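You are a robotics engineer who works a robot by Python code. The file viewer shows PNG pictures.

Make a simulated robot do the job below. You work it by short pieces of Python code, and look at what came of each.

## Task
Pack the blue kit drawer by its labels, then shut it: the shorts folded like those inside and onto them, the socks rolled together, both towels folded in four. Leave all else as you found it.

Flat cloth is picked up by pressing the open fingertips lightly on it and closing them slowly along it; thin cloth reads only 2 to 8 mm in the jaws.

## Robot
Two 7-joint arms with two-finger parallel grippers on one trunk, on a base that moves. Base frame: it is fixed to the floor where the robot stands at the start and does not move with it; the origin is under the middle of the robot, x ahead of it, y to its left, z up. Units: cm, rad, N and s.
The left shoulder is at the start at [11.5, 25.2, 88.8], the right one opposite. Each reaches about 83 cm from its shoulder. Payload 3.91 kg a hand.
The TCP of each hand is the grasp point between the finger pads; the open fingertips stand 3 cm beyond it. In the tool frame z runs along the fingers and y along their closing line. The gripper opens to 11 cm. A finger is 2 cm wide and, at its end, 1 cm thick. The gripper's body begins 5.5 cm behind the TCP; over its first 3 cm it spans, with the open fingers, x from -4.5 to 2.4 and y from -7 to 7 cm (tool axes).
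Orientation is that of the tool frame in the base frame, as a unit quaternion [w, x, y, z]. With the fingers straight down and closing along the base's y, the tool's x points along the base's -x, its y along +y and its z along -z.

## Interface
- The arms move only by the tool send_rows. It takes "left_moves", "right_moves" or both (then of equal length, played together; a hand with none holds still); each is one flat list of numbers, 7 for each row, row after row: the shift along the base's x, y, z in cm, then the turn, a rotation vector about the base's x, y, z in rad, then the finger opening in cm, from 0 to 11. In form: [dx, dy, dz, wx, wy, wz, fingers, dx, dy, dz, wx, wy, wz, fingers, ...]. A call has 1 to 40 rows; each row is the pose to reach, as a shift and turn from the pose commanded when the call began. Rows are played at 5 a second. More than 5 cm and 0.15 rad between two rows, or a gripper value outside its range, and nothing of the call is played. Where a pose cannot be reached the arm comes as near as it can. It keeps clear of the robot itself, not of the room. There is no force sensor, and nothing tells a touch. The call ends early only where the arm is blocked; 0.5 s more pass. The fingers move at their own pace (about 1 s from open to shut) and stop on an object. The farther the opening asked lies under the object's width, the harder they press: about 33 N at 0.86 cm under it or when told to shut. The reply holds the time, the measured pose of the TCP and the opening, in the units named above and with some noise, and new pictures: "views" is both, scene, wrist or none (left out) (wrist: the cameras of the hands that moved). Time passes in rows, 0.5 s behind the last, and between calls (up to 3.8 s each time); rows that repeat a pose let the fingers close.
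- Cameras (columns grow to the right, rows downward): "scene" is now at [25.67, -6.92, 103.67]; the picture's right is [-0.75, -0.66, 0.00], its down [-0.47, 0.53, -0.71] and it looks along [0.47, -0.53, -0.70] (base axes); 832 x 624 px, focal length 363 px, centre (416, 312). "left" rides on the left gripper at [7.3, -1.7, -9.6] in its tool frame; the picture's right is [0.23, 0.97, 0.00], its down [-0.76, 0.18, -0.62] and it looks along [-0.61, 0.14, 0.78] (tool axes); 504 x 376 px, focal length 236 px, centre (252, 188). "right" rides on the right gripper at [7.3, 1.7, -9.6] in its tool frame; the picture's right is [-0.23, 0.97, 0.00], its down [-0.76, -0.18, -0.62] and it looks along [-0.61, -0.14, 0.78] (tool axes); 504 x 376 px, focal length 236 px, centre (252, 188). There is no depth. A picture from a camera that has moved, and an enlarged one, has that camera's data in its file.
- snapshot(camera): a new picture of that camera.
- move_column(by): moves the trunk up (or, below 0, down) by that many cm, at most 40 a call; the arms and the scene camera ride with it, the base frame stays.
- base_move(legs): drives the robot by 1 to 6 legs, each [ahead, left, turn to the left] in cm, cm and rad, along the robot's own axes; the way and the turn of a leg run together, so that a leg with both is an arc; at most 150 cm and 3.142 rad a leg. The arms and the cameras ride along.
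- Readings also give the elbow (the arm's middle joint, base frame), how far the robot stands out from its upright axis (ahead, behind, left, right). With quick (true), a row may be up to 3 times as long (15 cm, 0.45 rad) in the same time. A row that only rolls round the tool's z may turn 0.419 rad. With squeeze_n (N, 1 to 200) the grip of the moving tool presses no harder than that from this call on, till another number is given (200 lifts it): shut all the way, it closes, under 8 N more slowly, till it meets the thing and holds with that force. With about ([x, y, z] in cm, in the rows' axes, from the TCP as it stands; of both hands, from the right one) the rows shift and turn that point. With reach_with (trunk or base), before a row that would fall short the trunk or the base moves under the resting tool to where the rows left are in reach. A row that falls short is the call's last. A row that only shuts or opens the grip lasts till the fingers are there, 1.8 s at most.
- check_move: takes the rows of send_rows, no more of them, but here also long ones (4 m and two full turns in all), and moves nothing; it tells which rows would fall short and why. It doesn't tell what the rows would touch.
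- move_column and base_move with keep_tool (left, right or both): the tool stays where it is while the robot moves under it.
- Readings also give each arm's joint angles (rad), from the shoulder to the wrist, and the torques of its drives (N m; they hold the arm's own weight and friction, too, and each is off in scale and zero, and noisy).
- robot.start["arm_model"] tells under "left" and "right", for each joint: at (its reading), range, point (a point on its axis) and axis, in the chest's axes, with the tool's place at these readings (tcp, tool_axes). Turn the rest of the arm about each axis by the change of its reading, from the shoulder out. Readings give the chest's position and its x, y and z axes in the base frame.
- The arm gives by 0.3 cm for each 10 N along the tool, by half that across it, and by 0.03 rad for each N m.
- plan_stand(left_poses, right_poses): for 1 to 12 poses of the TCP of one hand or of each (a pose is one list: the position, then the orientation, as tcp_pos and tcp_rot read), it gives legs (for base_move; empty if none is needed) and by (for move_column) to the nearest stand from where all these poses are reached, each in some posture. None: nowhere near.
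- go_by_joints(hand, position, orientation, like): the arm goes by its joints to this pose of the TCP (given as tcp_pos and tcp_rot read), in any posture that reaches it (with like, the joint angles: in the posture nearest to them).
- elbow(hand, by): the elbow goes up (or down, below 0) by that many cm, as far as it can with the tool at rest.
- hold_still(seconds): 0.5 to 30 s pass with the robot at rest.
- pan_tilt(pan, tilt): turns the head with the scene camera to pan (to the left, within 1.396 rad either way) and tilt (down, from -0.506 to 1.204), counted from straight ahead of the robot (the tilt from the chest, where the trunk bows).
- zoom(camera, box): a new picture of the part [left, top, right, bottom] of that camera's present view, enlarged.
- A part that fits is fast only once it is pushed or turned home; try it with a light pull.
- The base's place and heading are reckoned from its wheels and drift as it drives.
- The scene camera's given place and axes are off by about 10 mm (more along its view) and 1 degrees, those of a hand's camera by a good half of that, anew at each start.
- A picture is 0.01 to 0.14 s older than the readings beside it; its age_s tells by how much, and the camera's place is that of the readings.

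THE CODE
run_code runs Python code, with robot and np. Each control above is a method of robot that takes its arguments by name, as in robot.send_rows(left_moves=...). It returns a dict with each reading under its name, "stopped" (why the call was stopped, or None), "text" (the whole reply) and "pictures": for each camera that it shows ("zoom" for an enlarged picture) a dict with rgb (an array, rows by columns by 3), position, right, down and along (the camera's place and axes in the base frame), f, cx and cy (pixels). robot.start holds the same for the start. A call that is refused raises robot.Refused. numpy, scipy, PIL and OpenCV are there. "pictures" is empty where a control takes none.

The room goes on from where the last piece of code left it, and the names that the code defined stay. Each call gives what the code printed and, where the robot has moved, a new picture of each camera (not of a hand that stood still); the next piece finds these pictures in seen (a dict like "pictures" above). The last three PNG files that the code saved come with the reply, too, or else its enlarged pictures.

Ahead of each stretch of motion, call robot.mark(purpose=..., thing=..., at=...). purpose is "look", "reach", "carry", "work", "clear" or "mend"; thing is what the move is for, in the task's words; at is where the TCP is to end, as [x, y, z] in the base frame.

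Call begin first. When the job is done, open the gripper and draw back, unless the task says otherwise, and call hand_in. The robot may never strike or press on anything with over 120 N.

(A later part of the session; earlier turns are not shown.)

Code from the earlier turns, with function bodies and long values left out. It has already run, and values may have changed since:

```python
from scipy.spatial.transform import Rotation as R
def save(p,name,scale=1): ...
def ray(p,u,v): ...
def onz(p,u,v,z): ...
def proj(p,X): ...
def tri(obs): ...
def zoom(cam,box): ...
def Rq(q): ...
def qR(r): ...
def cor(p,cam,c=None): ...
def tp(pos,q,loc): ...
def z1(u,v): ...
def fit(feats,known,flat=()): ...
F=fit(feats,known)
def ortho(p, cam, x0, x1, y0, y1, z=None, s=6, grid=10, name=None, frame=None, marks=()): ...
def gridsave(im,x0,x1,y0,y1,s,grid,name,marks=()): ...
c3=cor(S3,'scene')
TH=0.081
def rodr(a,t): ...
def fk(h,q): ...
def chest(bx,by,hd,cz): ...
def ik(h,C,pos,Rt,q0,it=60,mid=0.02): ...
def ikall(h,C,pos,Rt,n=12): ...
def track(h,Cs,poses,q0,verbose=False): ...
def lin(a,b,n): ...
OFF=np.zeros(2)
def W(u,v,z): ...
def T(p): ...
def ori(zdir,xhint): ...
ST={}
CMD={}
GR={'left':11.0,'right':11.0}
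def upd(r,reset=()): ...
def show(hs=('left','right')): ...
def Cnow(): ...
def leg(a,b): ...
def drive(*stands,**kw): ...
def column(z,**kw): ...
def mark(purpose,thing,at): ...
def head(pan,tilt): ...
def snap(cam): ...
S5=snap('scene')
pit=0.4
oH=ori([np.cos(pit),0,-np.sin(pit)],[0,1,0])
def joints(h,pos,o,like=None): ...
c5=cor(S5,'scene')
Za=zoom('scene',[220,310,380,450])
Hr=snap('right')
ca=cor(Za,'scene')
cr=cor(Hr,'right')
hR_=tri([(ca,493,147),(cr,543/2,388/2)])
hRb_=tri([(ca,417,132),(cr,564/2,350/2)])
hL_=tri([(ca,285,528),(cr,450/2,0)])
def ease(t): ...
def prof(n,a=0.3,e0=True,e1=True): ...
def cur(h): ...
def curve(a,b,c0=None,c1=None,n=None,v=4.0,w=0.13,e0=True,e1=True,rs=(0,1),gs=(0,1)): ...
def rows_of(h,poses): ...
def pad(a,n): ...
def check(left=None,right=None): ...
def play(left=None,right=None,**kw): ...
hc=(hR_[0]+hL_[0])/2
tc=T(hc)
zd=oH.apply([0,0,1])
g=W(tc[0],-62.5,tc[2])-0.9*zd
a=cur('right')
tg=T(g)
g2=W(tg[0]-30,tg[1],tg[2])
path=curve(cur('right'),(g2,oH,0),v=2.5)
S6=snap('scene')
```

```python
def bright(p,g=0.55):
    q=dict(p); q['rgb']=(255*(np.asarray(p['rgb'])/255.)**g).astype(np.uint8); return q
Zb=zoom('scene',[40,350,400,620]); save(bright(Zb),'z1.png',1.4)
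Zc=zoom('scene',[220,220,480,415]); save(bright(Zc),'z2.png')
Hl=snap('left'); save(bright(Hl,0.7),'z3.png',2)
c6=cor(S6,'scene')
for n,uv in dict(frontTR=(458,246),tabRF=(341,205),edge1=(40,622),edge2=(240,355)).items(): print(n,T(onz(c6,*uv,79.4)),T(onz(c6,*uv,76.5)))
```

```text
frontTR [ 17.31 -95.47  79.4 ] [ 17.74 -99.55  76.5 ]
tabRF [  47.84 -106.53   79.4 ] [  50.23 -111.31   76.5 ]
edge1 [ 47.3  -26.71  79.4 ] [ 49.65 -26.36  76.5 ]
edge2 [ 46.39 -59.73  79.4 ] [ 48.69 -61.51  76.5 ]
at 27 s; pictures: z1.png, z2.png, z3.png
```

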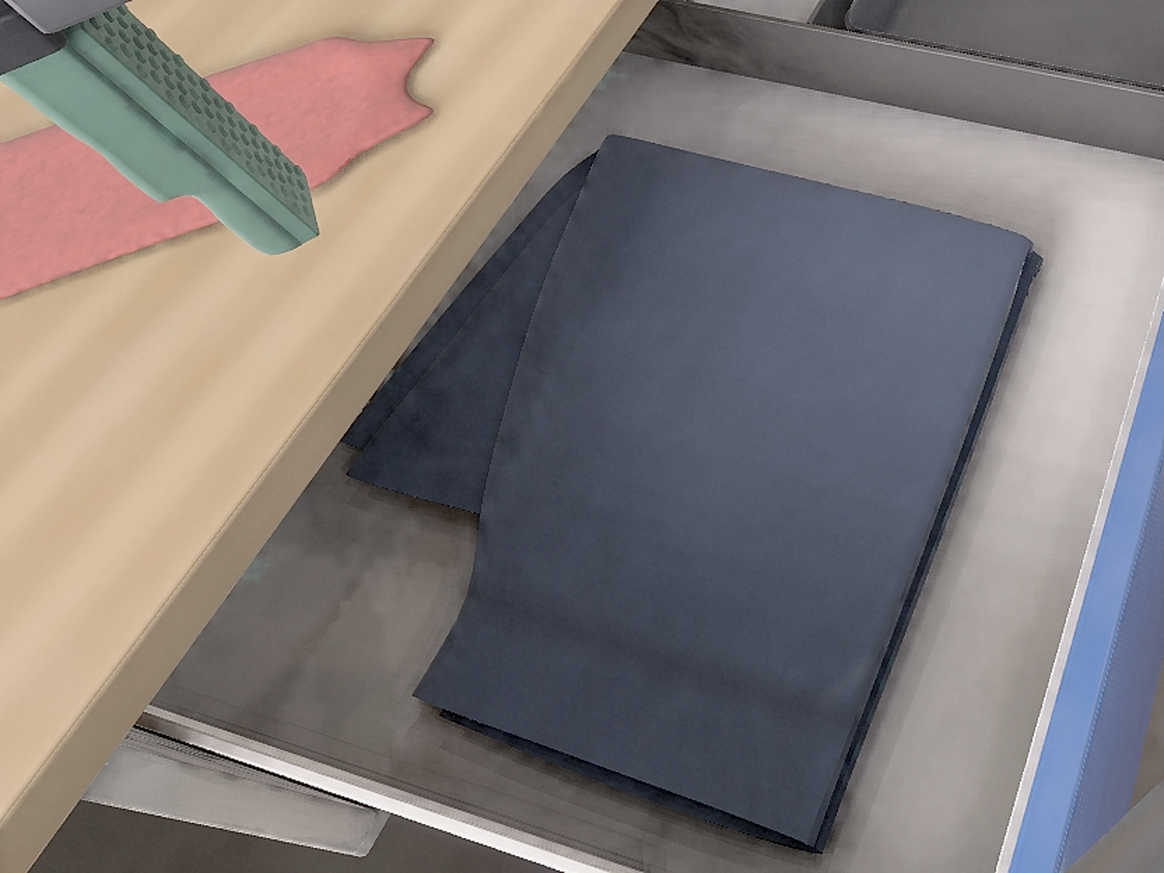

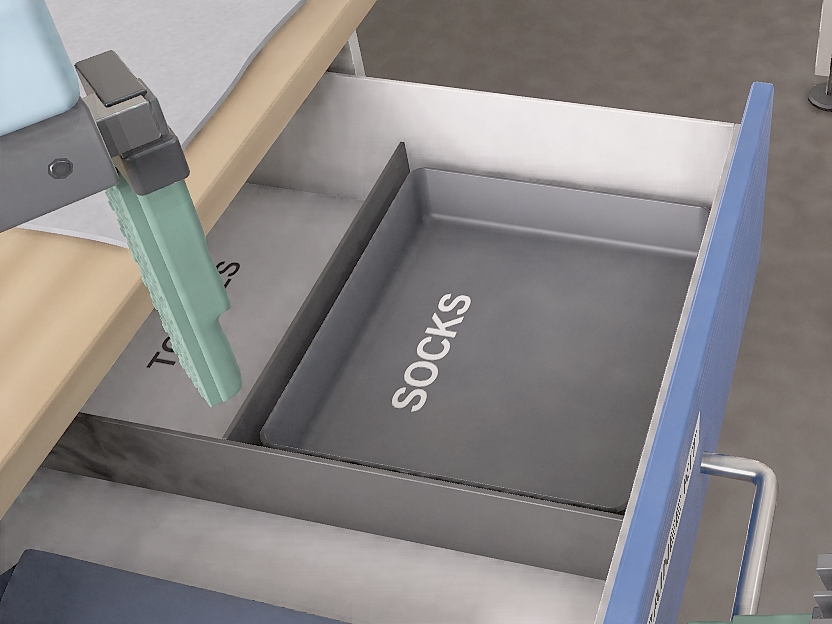

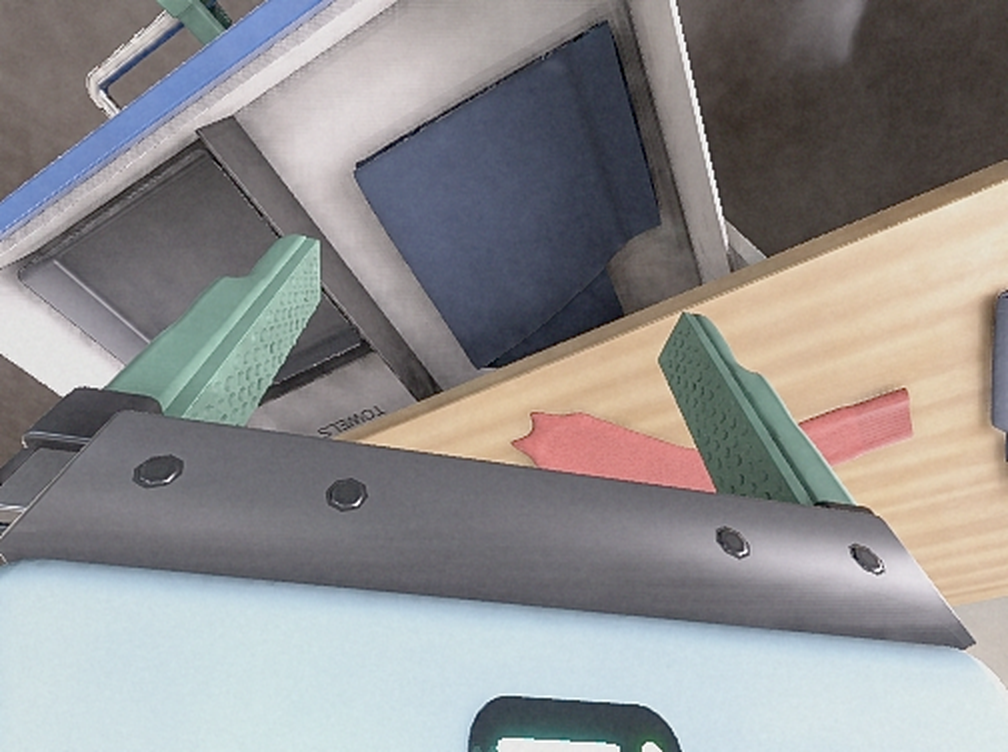

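```python
cb=cor(Zb,'scene'); cl=cor(Hl,'left')
for n,a_,b_ in (('foldR front',(1033/1.4,240/1.4),(355/2,168/2)),('foldR back',(610/1.4,135/1.4),(480/2,368/2)),('waist front',(820/1.4,848/1.4),(607/2,22/2)),('waist back',(413/1.4,695/1.4),(660/2,224/2))):
    X,e=tri([(cb,*a_),(cl,*b_)]); print(n,T(X),e)
p_now=np.array(ST['right_tcp_pos']); dpull=(p_now-g); dpull[2]=0; dpull/=np.linalg.norm(dpull); print(dpull, np.arctan2(-dpull[1],-dpull[0]))
base_=p_now.copy(); base_[2]=g[2]
mark('work','drawer',base_+dpull*10)
play(right=curve(cur('right'),(base_+dpull*6,oH,0),v=1.2),squeeze_n=30); show(['right'])
```

```text
foldR front [ 28.15 -58.76  66.11] [array([-0.9,  1.2]), array([-0.6,  0. ])]
foldR back [ 54.53 -59.68  65.85] [array([-2.2,  0.8]), array([-0.6, -0.2])]
waist front [ 28.69 -33.13  63.01] [array([-1.6,  1.1]), array([-0.5, -0.2])]
waist back [ 47.72 -33.89  64.24] [array([ 0.8, -0.2]), array([0.2, 0.1])]
[-1.   -0.06  0.  ] 0.06474036728050594
right T [  6.38 -61.99  66.78] cmd-meas [-0.35  0.04  0.03] rot 0.006 w 1.39 q [ 0.21  1.25 -0.68  1.93  0.91  0.33  1.41] tq [ 4.63 14.75  5.75  5.44 -0.01  1.47  0.11] elb [-32.8  -61.55  96.3 ]
base [ -1.25 -14.58] -0.698 chest z 109.72 t 29.0 out [49.0, 30.0, 32.0, 64.0]
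at 29 s; pictures: scene, right
```

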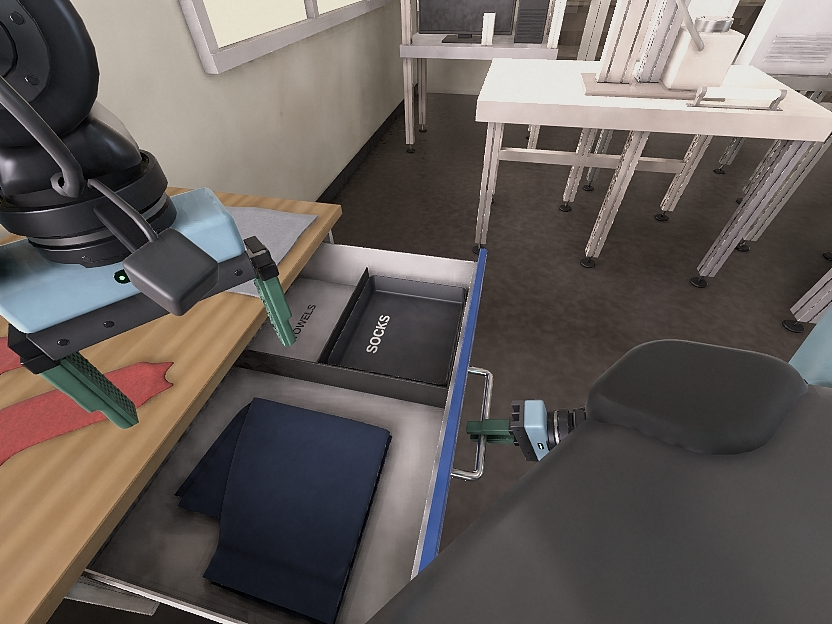

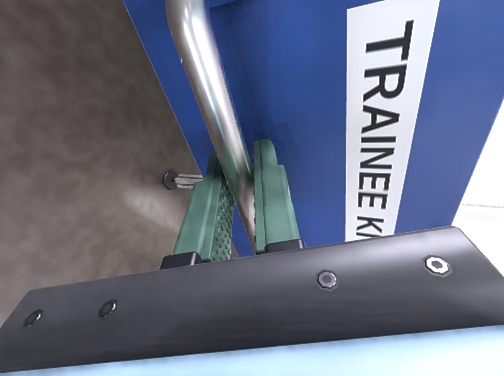

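```python
play(right=curve(cur('right'),(base_+dpull*12,oH,0),v=1.2)); show(['right'])
S7=snap('scene'); save(bright(S7,0.7),'s7.png',1.4)
```

```text
right T [  0.44 -61.95  66.84] cmd-meas [-0.41  0.09 -0.03] rot 0.004 w 1.38 q [ 0.04  1.38 -0.68  1.91  0.94  0.54  1.4 ] tq [ 1.83 15.58  3.13  4.46 -0.29  1.19  0.17] elb [-33.67 -62.58 100.28]
base [ -1.25 -14.58] -0.698 chest z 109.72 t 30.7 out [49.0, 31.0, 32.0, 64.0]
at 31 s; pictures: scene, right, s7.png
```

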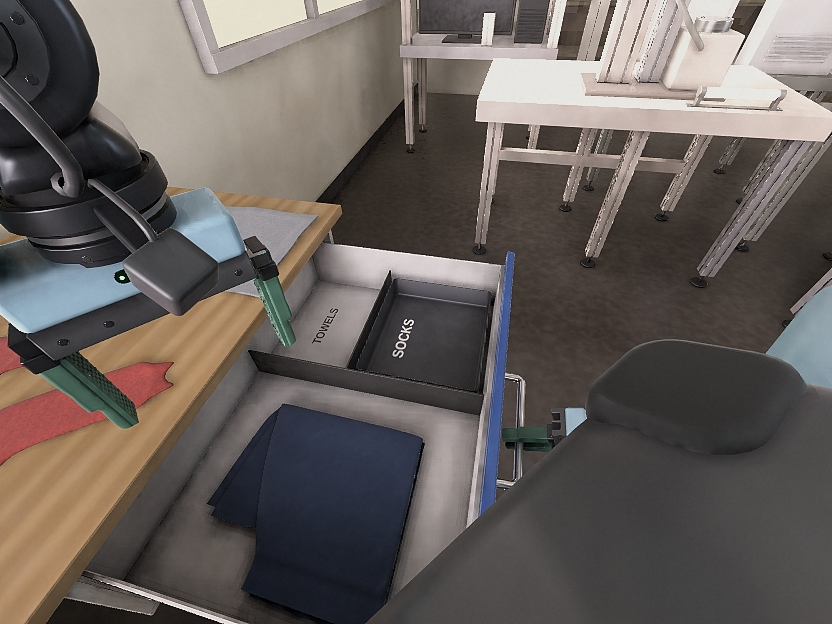

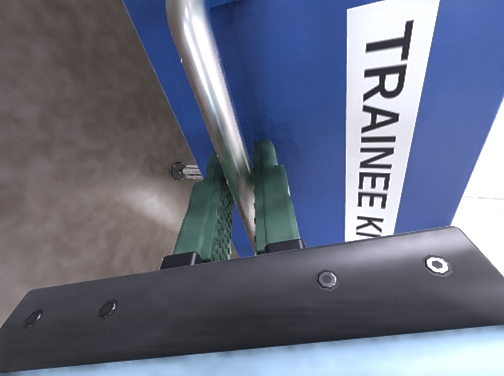

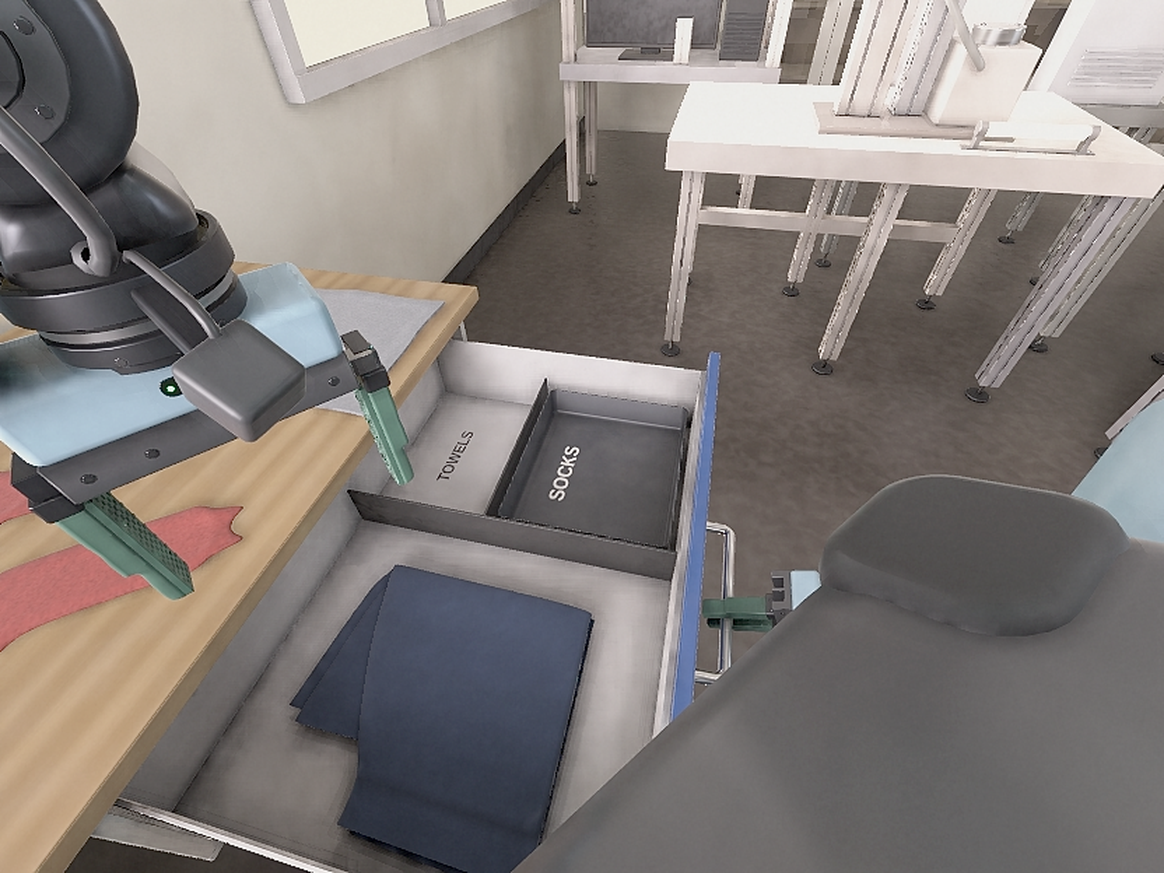

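```python
Zd=zoom('scene',[120,230,520,624]); save(bright(Zd,0.6),'z1.png',1.3); print(Zd['rgb'].shape)
Hl7=snap('left'); Zl7=zoom('left',[0,0,400,260]); save(bright(Zl7,0.7),'z2.png',2.2); print(Zl7['rgb'].shape)
ortho(bright(S7,0.6),'scene',0,62,-105,-20,z=63,s=12,grid=5,name='o1.png',frame=(OFF[0],OFF[1],TH))
```

```text
(624, 832, 3)
(376, 504, 3)
at 31 s; pictures: z1.png, z2.png, o1.png
```

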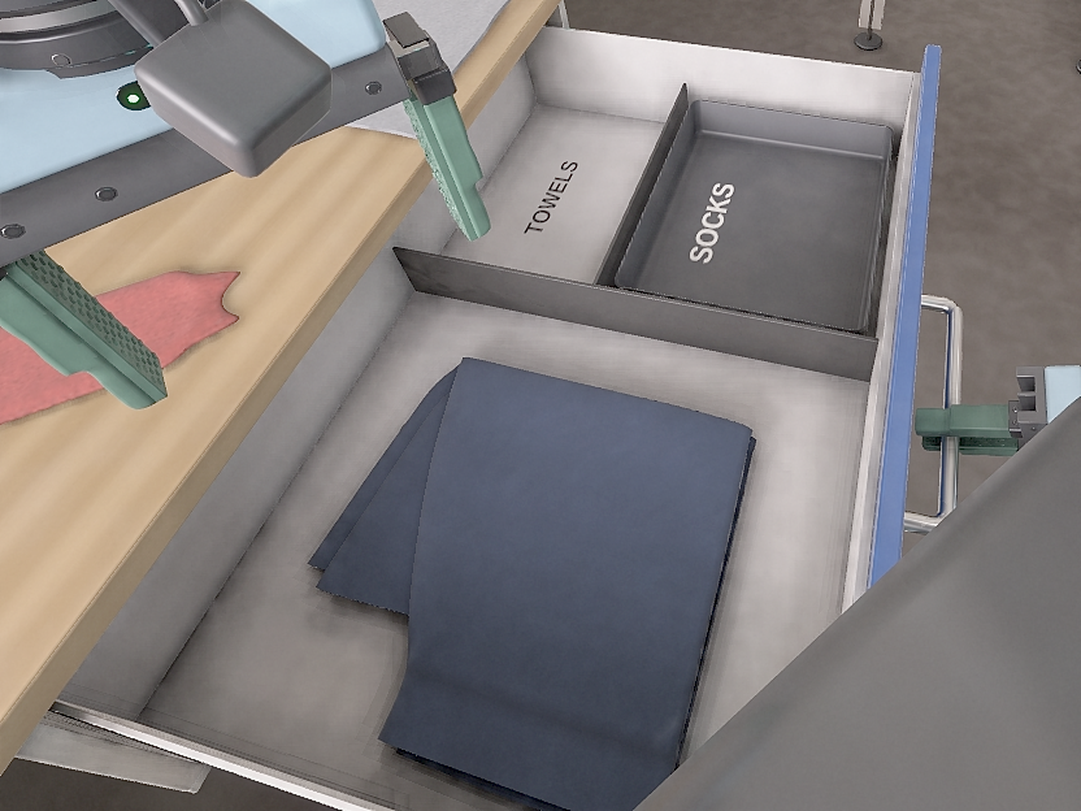

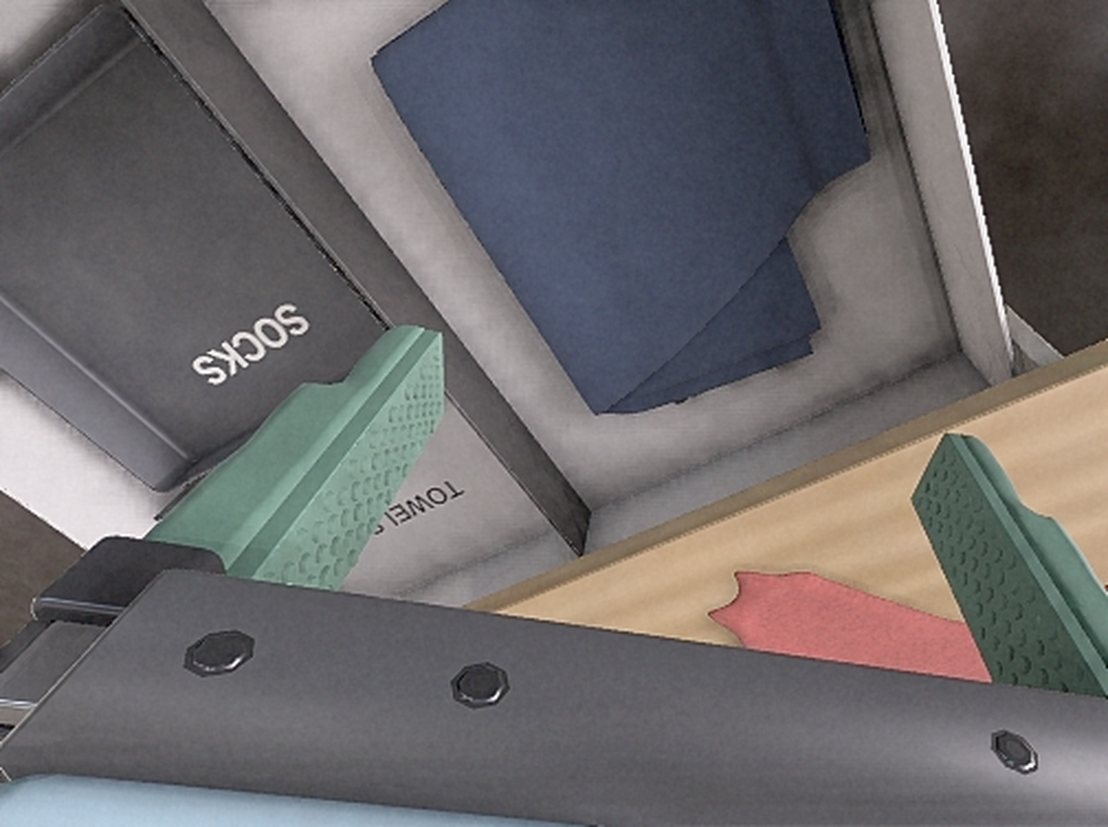

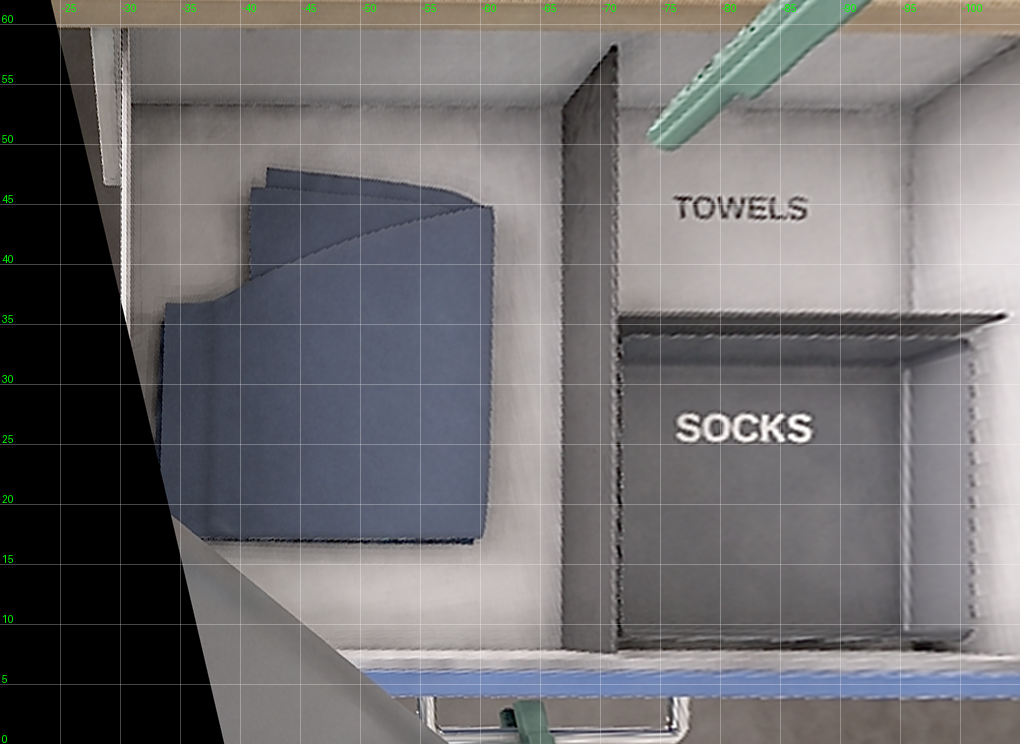

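```python
cd=cor(Zd,'scene'); cl=cor(Zl7,'left')
for n,a_,b_ in (('T',(527,231),(462,491)),('div top',(393,247),(582,553)),('div bot',(415,290),(590,513)),('S',(700,260),(305,315)),('fold back',(464,358),(597,413)),('fold front',(752,428),(372,62)),('hem1',(317,588),(820,328)),('hem2',(308,564),(811,352)),('waist back',(379,739),(869,160)),('floor LB',(140,715),(963,352))):
    X,e=tri([(cd,a_[0]/1.3,a_[1]/1.3),(cl,b_[0]/2.2,b_[1]/2.2)]); print(n,T(X),e)
play(right=curve(cur('right'),(base_+dpull*15,oH,0),v=1.0)); show(['right'])
```

```text
T [ 46.51 -77.88  61.05] [array([ 0.1, -0.1]), array([ 0.1, -0.1])]
div top [ 51.21 -65.49  72.24] [array([-0.2,  0.2]), array([-0.2, -0. ])]
div bot [ 55.   -68.55  60.35] [array([ 0.7, -0.6]), array([ 0.5, -0.1])]
S [ 26.88 -78.17  60.78] [array([-0.2,  0.8]), array([-0.6,  0.2])]
fold back [ 43.79 -60.24  64.72] [array([-0.,  0.]), array([-0., -0.])]
fold front [ 17.07 -59.62  64.52] [array([ 0., -0.]), array([ 0., -0.])]
hem1 [ 46.12 -40.93  63.24] [array([ 0.5, -0.2]), array([0.3, 0.1])]
hem2 [ 47.7  -42.25  63.34] [array([ 1.2, -0.5]), array([0.5, 0.2])]
waist back [ 36.24 -33.88  64.  ] [array([ 0.6, -0.4]), array([0.3, 0.1])]
floor LB [ 53.1  -31.31  63.52] [array([-1.6,  0.2]), array([-0.5, -0.5])]
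right T [ -2.52 -61.9   66.88] cmd-meas [-0.46  0.09 -0.07] rot 0.004 w 1.38 q [-0.03  1.43 -0.7   1.9   0.95  0.65  1.4 ] tq [ 0.61 15.51  2.28  4.3  -0.4   1.3   0.11] elb [-33.72 -63.07 101.89]
base [ -1.26 -14.58] -0.698 chest z 109.72 t 31.9 out [49.0, 31.0, 32.0, 65.0]
at 32 s; pictures: scene, right
```

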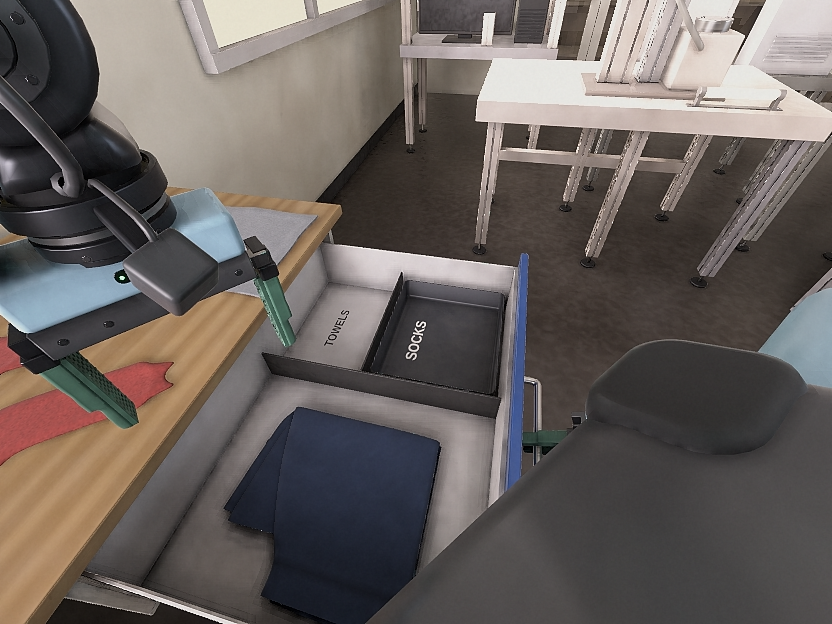

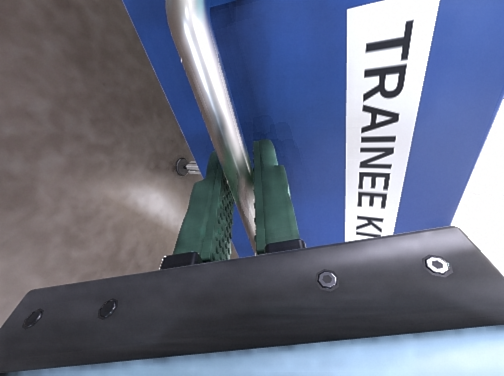

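```python
S8=snap('scene')
Ze=zoom('scene',[200,390,470,624]); save(bright(Ze,0.45),'z1.png',1.4)
Zf=zoom('scene',[210,470,330,624]); save(bright(Zf,0.45),'z2.png',1.2)
Zg=zoom('left',[140,0,340,170]); save(bright(Zg,0.6),'z3.png',2)
```

```text
at 32 s; pictures: z1.png, z2.png, z3.png
```

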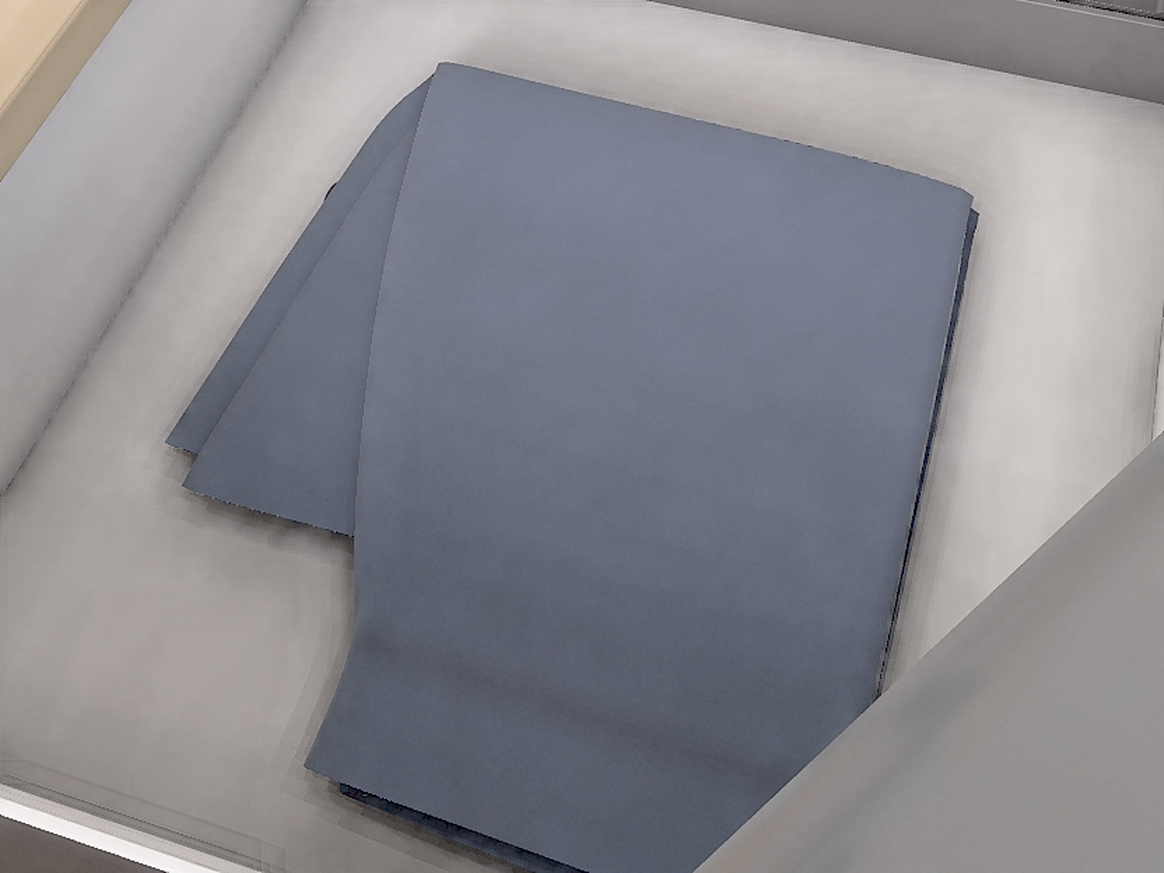

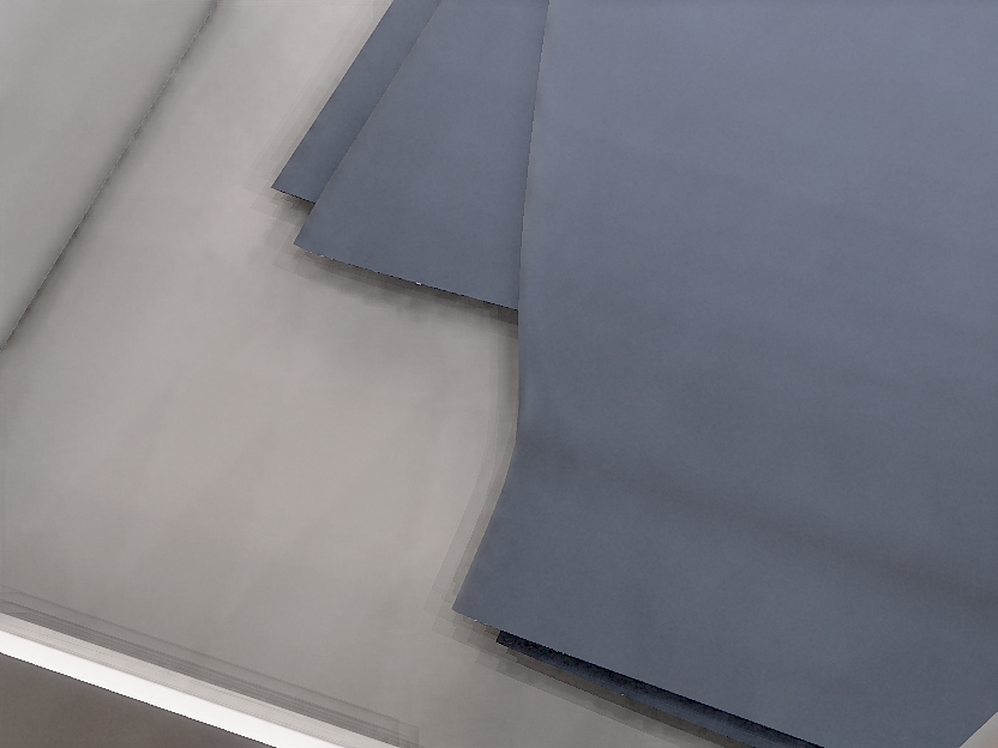

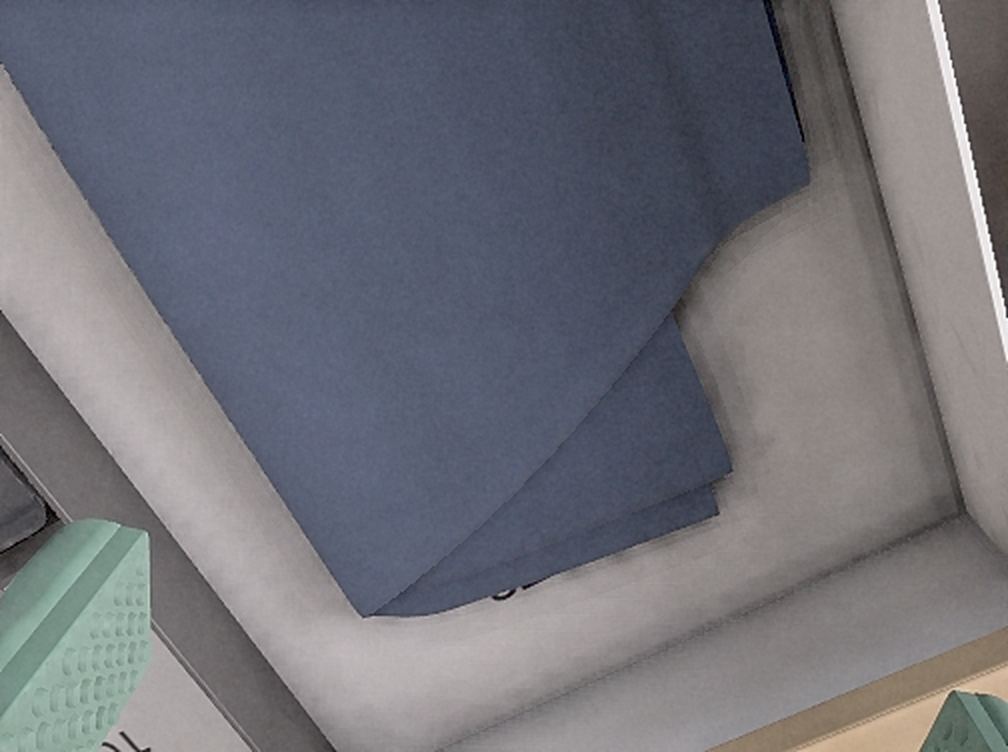

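```python
for uv in ((213,535),(259,513),(697,468)): print('foot',T(onz(c3,*uv,0)))
def segd(p1,q1,p2,q2):
    t=np.linspace(0,1,9)[:,None]; A=p1+(q1-p1)*t; d=q2-p2; s=np.clip(((A-p2)@d)/max(d@d,1e-9),0,1)
    return np.linalg.norm(A-(p2+s[:,None]*d),axis=1).min()
def caps(h,C,q):
    t,Rm,pts,axs=fk(h,q); w=lambda p:C[1]@p+C[0]; tl=lambda l:w(t+Rm@np.array(l,float))
    return [(w(pts[1]),w(pts[3]),6.0),(w(pts[3]),w(pts[5]),6.0),(w(pts[5]),tl([0,0,-9]),4.8),(tl([-1,-5,-8]),tl([-1,5,-8]),3.6),(tl([7,0,-10]),tl([7.5,0,-11]),3.5),(tl([0,0,-5]),tl([0,0,2]),2)]
def armclear(C,ql,qr):
    A=caps('left',C,ql);B=caps('right',C,qr)
    return min(segd(a[0],a[1],b[0],b[1])-a[2]-b[2] for a in A for b in B)
def chestclear(h,C,q):
    lo=np.array([-14,-17,-28]);hi=np.array([12,17,10]); m=99
    for a,b,r in caps(h,C,q)[1:]:
        for t in np.linspace(0,1,5):
            p=C[1].T@(a+(b-a)*t-C[0]); m=min(m,np.linalg.norm(np.maximum(0,np.maximum(lo-p,p-hi)))-r)
    return m
def tilt(tu,tv,camyaw=np.pi):
    """fingers down, leaning tu toward +u and tv toward +v (rad); camera side toward angle camyaw (table axes)"""
    o=ori([0,0,-1],[np.cos(camyaw),np.sin(camyaw),0])
    return R.from_rotvec(R.from_euler('z',TH).apply([tv,-tu,0]))*o
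def standC(u,v,hd,cz):
    p=W(u,v,0); return chest(p[0],p[1],hd+TH,cz)
NAT={'left':[1.0,0.6,-0.9,1.5,0.8,-1.3,0.6],'right':[1.0,0.6,-0.9,1.5,0.8,-1.3,0.6]}
def best(h,C,p,o,n=4):
    a=ikall(h,C,p,o.as_matrix(),n); q,e,mg,el=ik(h,C,p,o.as_matrix(),NAT[h])
    if e<0.2: a.append((mg,q,el))
    return a
def pair(C,pl,ol,pr,orr):
    A=best('left',C,pl,ol);B=best('right',C,pr,orr); bst=None
    if not A or not B: return ('noik',bool(A),bool(B))
    for a in A:
        ca_=chestclear('left',C,a[1])
        for b in B:
            c=armclear(C,a[1],b[1]); cc=min(ca_,chestclear('right',C,b[1])); s=min(c,cc,min(a[0],b[0])*30)
            if bst is None or s>bst[0]: bst=(round(s,1),round(c,1),round(cc,1),round(a[0],2),round(b[0],2),a[1],b[1])
    return bst
import time; t0=time.time()
zg=82.5
for (u,v,hd,cz) in ((36,14,0,112),(36,18,0.2,112),(33,14,0.2,106),(38,18,0.1,120)):
    C=standC(u,v,hd,cz); print('stand',u,v,hd,cz)
    for nm,hp,wp in (('start',(63,-11,zg),(104,1.5,zg)),('mid',(63,18.6,zg+24),(104,18.6,zg+14)),('end',(63,47,zg+1),(104,35,zg+1))):
        print(' Lnear',nm,pair(C,W(*hp),tilt(0,-0.5,np.pi/2+np.pi),W(*wp),tilt(0.5,0.15)))
        print(' Rnear',nm,pair(C,W(*wp),tilt(0.5,-0.15),W(*hp),tilt(0,0.4 if nm!='start' else 0,np.pi/2)))
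print(time.time()-t0)
```

```text
foot [46.15 64.75  0.  ]
foot [51.4  51.02  0.  ]
foot [  52.49 -102.64    0.  ]
stand 36 14 0 112
 Lnear start ('noik', False, True)
 Rnear start ('noik', False, False)
 Lnear mid (np.float64(-0.6), np.float64(16.1), np.float64(-0.6), np.float64(0.03), np.float64(0.4), array([-0.42,  2.45,  1.41,  2.49, -1.08,  0.85,  0.15]), array([ 1.96, -0.01, -1.38,  1.  ,  1.07, -1.3 ,  1.02]))
 Rnear mid (np.float64(-0.8), np.float64(13.4), np.float64(-0.8), np.float64(0.66), np.float64(0.26), array([ 1.92,  0.25, -1.33,  1.25,  1.07, -1.33,  0.98]), array([ 2.27,  0.27, -1.3 ,  2.25, -1.36,  1.32,  0.48]))
 Lnear end ('noik', True, False)
 Rnear end ('noik', True, False)
stand 36 18 0.2 112
 Lnear start ('noik', False, True)
 Rnear start ('noik', False, False)
 Lnear mid (np.float64(-0.0), np.float64(16.3), np.float64(-0.0), np.float64(0.25), np.float64(0.82), array([ 2.21,  0.32, -1.29,  2.27, -1.33,  1.22,  0.24]), array([ 2.15,  0.46, -1.7 ,  1.44, -1.88,  1.19, -1.88]))
 Rnear mid (np.float64(-1.8), np.float64(11.5), np.float64(-1.8), np.float64(0.18), np.float64(0.02), array([ 2.  , -0.22, -1.43,  0.74,  1.21, -1.19,  0.79]), array([-0.55,  2.52,  1.61,  2.49,  1.95, -1.08, -2.61]))
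 Lnear end (np.float64(5.0), np.float64(23.0), np.float64(16.1), np.float64(0.17), np.float64(0.3), array([ 1.42,  1.31, -1.32,  2.35, -1.54,  1.08, -0.85]), array([ 1.78, -0.1 , -1.47,  0.76,  0.92, -1.12,  1.17]))
 Rnear end (np.float64(1.3), np.float64(1.3), np.float64(10.2), np.float64(0.58), np.float64(0.16), array([ 1.9 ,  0.18, -1.72,  1.01, -1.81,  0.88, -2.39]), array([ 1.77, -0.24, -1.68,  1.61, -2.02,  1.19,  0.54]))
stand 33 14 0.2 106
 Lnear start ('noik', False, True)
 Rnear start ('noik', False, False)
 Lnear mid (np.float64(0.5), np.float64(17.3), np.float64(2.9), np.float64(0.02), np.float64(0.54), array([ 2.78,  0.49, -1.6 ,  2.18,  2.3 , -0.98,  2.99]), array([ 2.09,  0.3 , -1.29,  1.23,  1.09, -1.47,  1.09]))
 Rnear mid (np.float64(2.2), np.float64(10.1), np.float64(2.2), np.float64(0.18), np.float64(0.25), array([ 2.13, -0.22, -1.23,  0.64,  1.14, -1.3 ,  0.64]), array([ 2.4 ,  0.45, -1.14,  2.26, -1.2 ,  1.46,  0.56]))
 Lnear end ('noik', True, False)
 Rnear end ('noik', True, False)
stand 38 18 0.1 120
 Lnear start ('noik', False, True)
 Rnear start ('noik', False, True)
 Lnear mid (np.float64(2.6), np.float64(15.9), np.float64(2.6), np.float64(0.09), np.float64(0.68), array([ 1.9 ,  0.41, -1.39,  2.43, -1.64,  1.23,  0.37]), array([ 1.9 ,  0.28, -1.72,  1.28, -1.98,  1.07, -1.9 ]))
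 Rnear mid (np.float64(0.0), np.float64(12.9), np.float64(0.8), np.float64(0.37), np.float64(0.0), array([ 1.69, -0.03, -1.34,  0.97,  0.95, -1.19,  0.91]), array([ 2.04,  0.48, -1.47,  2.51, -1.6 ,  1.24,  0.6 ]))
 Lnear end ('noik', True, False)
 Rnear end (np.float64(2.0), np.float64(4.7), np.float64(11.5), np.float64(0.7), np.float64(0.07), array([ 1.69,  0.3 , -1.8 ,  1.05, -1.92,  0.74, -2.28]), array([ 1.41, -0.33, -1.72,  1.4 , -2.19,  1.15,  0.34]))
2.8757355213165283
at 32 s; pictures: none, as the robot has not moved
```

```python
def lean(ang,az,cam=None,flip=False):
    """fingers down, leaning by ang toward azimuth az (table axes); closing axis stays level; camera on the wrist's side (below) or, flipped, on top"""
    d=np.array([np.cos(az),np.sin(az),0]); return ori(d*np.sin(ang)+np.array([0,0,-np.cos(ang)]),(d if flip else -d) if cam is None else cam)
def solo(h,C,p,o):
    a=best(h,C,p,o,3)
    if not a: return (-9,None)
    s=[(min(x[0],chestclear(h,C,x[1])/20),x[1]) for x in a]; return max(s,key=lambda x:x[0])
t0=time.time()
for (u,v,hd,cz) in ((36,2,0,112),(36,2,-0.15,112),(38,10,0,112),(38,14,0.1,112),(38,18,0.2,112),(38,2,0,118),(38,18,0.2,118),(34,2,0,106),(35,18,0.25,106)):
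    C=standC(u,v,hd,cz)
    f=lambda h,p,os:[round(solo(h,C,W(*p),o)[0],2) for o in os]
    print((u,v,hd,cz),'Lstart',f('left',(63,-11,zg),[lean(0.45,np.pi,flip=True),lean(0.45,-2.36,flip=True),lean(0.45,-1.57,flip=True),lean(0.45,-2.36)]),
      'Rstart',f('right',(104,1.5,zg),[lean(0.3,0.2),lean(0.5,0.2)]),
      'Lmid',f('left',(63,18,zg+24),[lean(0.45,np.pi,flip=True),lean(0.8,-2.0,flip=True)]),
      'Lend',f('left',(63,47,zg),[lean(0.45,np.pi,flip=True),lean(0.45,-2.36,flip=True)]),
      'Rend',f('right',(104,35,zg),[lean(0.4,0.4),lean(0.65,0.5)]))
print(time.time()-t0)
```

```text
(36, 2, 0, 112) Lstart [np.float64(0.26), np.float64(0.43), np.float64(0.04), np.float64(0.44)] Rstart [np.float64(0.37), np.float64(0.48)] Lmid [np.float64(0.12), np.float64(0.07)] Lend [np.float64(0.37), np.float64(0.47)] Rend [-9, -9]
(36, 2, -0.15, 112) Lstart [np.float64(0.43), np.float64(0.39), np.float64(0.34), np.float64(0.53)] Rstart [-9, np.float64(0.19)] Lmid [np.float64(0.05), -9] Lend [np.float64(0.32), np.float64(0.41)] Rend [-9, -9]
(38, 10, 0, 112) Lstart [np.float64(0.01), np.float64(0.19), np.float64(0.17), np.float64(0.19)] Rstart [np.float64(0.66), np.float64(0.72)] Lmid [np.float64(0.04), np.float64(0.02)] Lend [np.float64(0.2), np.float64(0.23)] Rend [-9, -9]
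(38, 14, 0.1, 112) Lstart [-9, -9, np.float64(0.02), -9] Rstart [np.float64(0.67), np.float64(0.78)] Lmid [np.float64(0.05), np.float64(0.11)] Lend [np.float64(0.23), np.float64(0.23)] Rend [-9, np.float64(0.09)]
(38, 18, 0.2, 112) Lstart [-9, -9, -9, -9] Rstart [np.float64(0.67), np.float64(0.73)] Lmid [np.float64(0.02), np.float64(0.11)] Lend [np.float64(0.3), np.float64(0.25)] Rend [np.float64(0.3), np.float64(0.46)]
(38, 2, 0, 118) Lstart [np.float64(0.26), np.float64(0.43), np.float64(0.45), np.float64(0.44)] Rstart [np.float64(0.32), np.float64(0.44)] Lmid [np.float64(0.11), np.float64(0.01)] Lend [np.float64(0.47), np.float64(0.54)] Rend [-9, -9]
(38, 18, 0.2, 118) Lstart [-9, -9, -9, -9] Rstart [np.float64(0.73), np.float64(0.82)] Lmid [np.float64(0.09), np.float64(0.25)] Lend [np.float64(0.44), np.float64(0.4)] Rend [np.float64(0.05), np.float64(0.35)]
(34, 2, 0, 106) Lstart [np.float64(0.26), np.float64(0.4), np.float64(0.24), np.float64(0.43)] Rstart [np.float64(0.38), np.float64(0.49)] Lmid [np.float64(0.19), np.float64(0.18)] Lend [np.float64(0.36), np.float64(0.43)] Rend [-9, -9]
(35, 18, 0.25, 106) Lstart [-9, -9, -9, -9] Rstart [np.float64(0.63), np.float64(0.73)] Lmid [np.float64(0.19), np.float64(0.14)] Lend [np.float64(0.35), np.float64(0.29)] Rend [np.float64(0.41), np.float64(0.53)]
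5.310833215713501
at 32 s; pictures: none, as the robot has not moved
```

```python
def rel(x,y,z):
    b=ST['robot x, y, heading']; c,s=np.cos(b[2]),np.sin(b[2]); return np.array([b[0]+c*x-s*y,b[1]+s*x+c*y,z])
def relo(o):
    """o is given as if the robot faced the table squarely; turn it with the robot"""
    return R.from_euler('z',ST['robot x, y, heading'][2]-TH)*o
def sim(h,poses,q0=None,C=None,step=1,verbose=False):
    C=C or Cnow(); q=np.array(ST[h+'_joint angles'] if q0 is None else q0,float); out=[]
    we,wm,wc=0,9,99
    for p,r,g_ in poses[::step]+[poses[-1]]:
        q,e,mg,el=ik(h,C,p,r.as_matrix(),q,it=18); out.append(q); we=max(we,e); wm=min(wm,mg); wc=min(wc,chestclear(h,C,q))
        if verbose: print(T(p),q,round(e,2),round(mg,2),T(el))
    print(h,'err %.2f margin %.2f chest %.1f'%(we,wm,wc),'end',q); return out
a=cur('right'); zd=oH.apply([0,0,1])
a1=(a[0],oH,4.5); a2=(a[0]-5.5*zd,oH,4.5)
oRr=relo(lean(0.35,0.1)); oLr=relo(lean(0.3,np.pi,flip=True))
pr=[a1,a1]+curve(a1,a2,v=3,e1=False)+curve(a2,(rel(50,-24,100),oRr,5),c0=np.array([-3,0,22]),c1=np.array([-8,-4,0]),e0=False,rs=(0.1,1))
pl=curve(cur('left'),(rel(36,6,99),oLr,5),n=len(pr))
qa=sim('right',pr); qb=sim('left',pl); print(len(pr),min(armclear(Cnow(),x,y) for x,y in zip(qb,qa)))
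print(np.array([T(p[0]) for p in pr])[:14])
print(check(left=pl,right=pr))
```

```text
right err 16.69 margin 0.00 chest 16.7 end [ 0.2   2.57  0.04  2.14 -0.08  0.29  3.  ]
left err 0.00 margin 0.35 chest 7.5 end [ 2.38  0.44 -1.6   1.98 -1.01  1.56 -1.62]
18 20.07994397096078
[[ -2.97 -61.77  66.81]
 [ -2.97 -61.77  66.81]
 [ -5.33 -61.77  67.81]
 [ -8.03 -61.77  68.95]
 [ -8.28 -61.8   72.84]
 [ -7.94 -61.99  76.72]
 [ -6.95 -62.33  80.47]
 [ -5.35 -62.79  83.99]
 [ -3.2  -63.35  87.19]
 [ -0.61 -63.95  90.04]
 [  2.32 -64.55  92.54]
 [  5.51 -65.11  94.7 ]
 [  8.92 -65.59  96.53]
 [ 12.5  -65.92  98.04]]
right hand would fall short: row 14, 15, 16, 17, 18 (row 14: joint 2, 7 at its end (1 is at the shoulder); short by 4.0 cm and 0.14 rad; another posture of the arm reaches the last pose; with reach_with the robot looks for a place from which the rows are in reach)
at 32 s; pictures: scene
```

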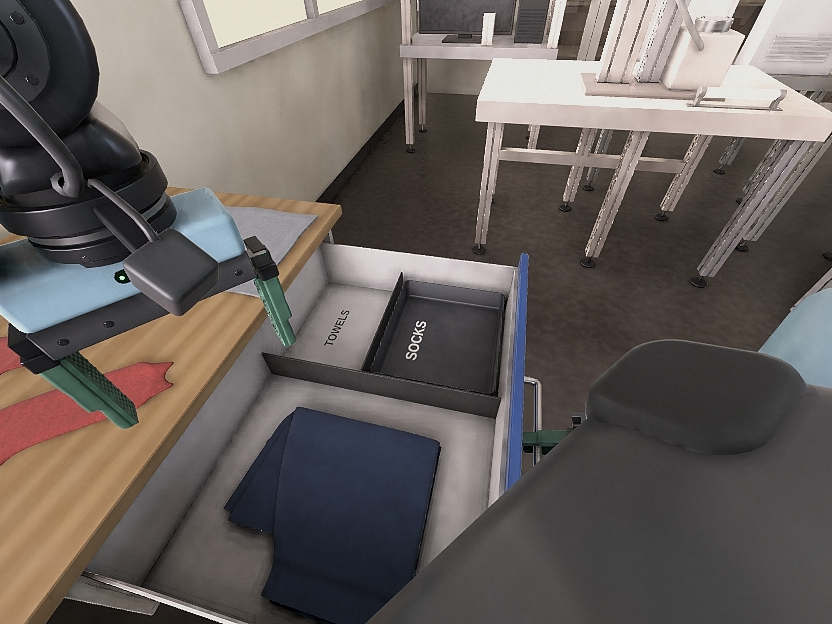

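```python
def jpath(h,q0,q1,C=None,n=11):
    C=C or Cnow(); return np.array([T(C[1]@fk(h,np.array(q0)+(np.array(q1)-q0)*t)[0]+C[0]) for t in np.linspace(0,1,n)])
a3=(a2[0]+np.array([-0.5,0,12]),R.from_rotvec(R.from_euler('z',TH).apply([0,0.35,0]))*oH,5)
pr=[a1,a1]+curve(a1,a2,v=3,e1=False)+curve(a2,a3,c0=np.array([-2,0,2]),e0=False)
qa=sim('right',pr)
qt,e,mg,el=ik('right',Cnow(),rel(50,-24,100),oRr.as_matrix(),[1.5,0.5,-1.3,1.7,1.2,-1.4,1.2]); print(qt,e,mg,T(el))
print(jpath('right',qa[-1],qt))
pl=curve(cur('left'),(rel(36,6,99),oLr,5),n=len(pr)); print(check(left=pl,right=pr))
```

```text
right err 0.00 margin 0.13 chest 20.3 end [ 0.17  2.2  -1.13  2.39  1.36  0.75  1.25]
[ 2.29  0.98 -1.49  2.1   1.48 -1.54  1.03] 2.1634048328145533e-14 0.4091974243473797 [-12.3  -72.08 112.78]
[[ -8.53 -61.73  80.95]
 [ -7.03 -62.65  79.1 ]
 [ -4.46 -63.29  77.56]
 [ -0.95 -63.72  76.67]
 [  3.21 -64.    76.7 ]
 [  7.63 -64.16  77.82]
 [ 11.9  -64.29  80.1 ]
 [ 15.66 -64.44  83.5 ]
 [ 18.65 -64.67  87.97]
 [ 20.68 -64.95  93.47]
 [ 21.62 -65.1  100.  ]]
every row is in reach
at 32 s; pictures: scene
```

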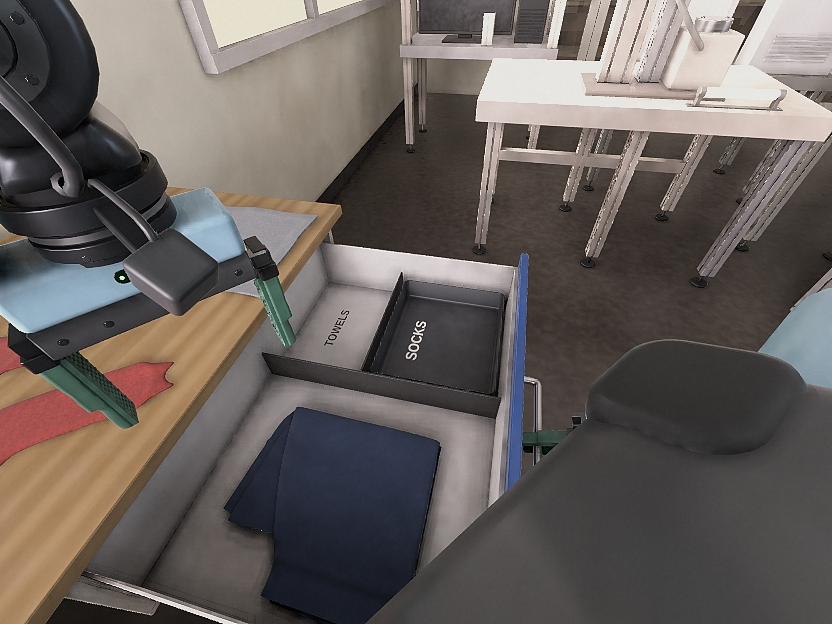

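```python
for tgt,dp in (((10,-64,93),0.2),((14,-64,95),0.0),((8,-66,92),0.4)):
    a3=(W(*tgt),R.from_rotvec(R.from_euler('z',TH).apply([0,dp,0]))*oH,5)
    pr=[a1,a1]+curve(a1,a2,v=3,e1=False)+curve(a2,a3,c0=np.array([-3,0,14]),c1=np.array([-9,0,-2]),e0=False)
    qa=sim('right',pr); J=jpath('right',qa[-1],qt); print(J[:,2].min(), check(right=pr))
    print(np.array([T(p[0]) for p in pr])[4:,[0,2]].T)
```

```text
right err 0.00 margin 0.00 chest 15.3 end [ 0.5   2.15 -0.52  2.49  1.93  0.2   1.24]
91.45184054200028 every row is in reach
[[-8.49 -8.2  -7.09 -5.23 -2.76  0.15  3.37  6.39  8.63 10.  ]
 [72.71 76.48 80.09 83.37 86.23 88.63 90.57 91.91 92.65 93.  ]]
right err 0.00 margin 0.01 chest 15.3 end [ 0.37  2.06 -0.37  2.46  1.99  0.35  1.16]
92.88645179186136 every row is in reach
[[-8.39 -7.83 -6.42 -4.35 -1.79  1.11  4.27  7.63 10.5  12.65 14.  ]
 [72.77 76.56 80.12 83.35 86.2  88.7  90.86 92.7  93.94 94.65 95.  ]]
right err 0.00 margin 0.05 chest 17.0 end [ 0.45  2.28 -0.49  2.43  1.26  0.09  2.  ]
90.59988391320812 every row is in reach
[[-8.55 -8.32 -7.21 -5.24 -2.55  0.65  4.    6.5   8.  ]
 [72.91 76.88 80.68 84.07 86.91 89.17 90.78 91.62 92.  ]]
at 32 s; pictures: scene
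```

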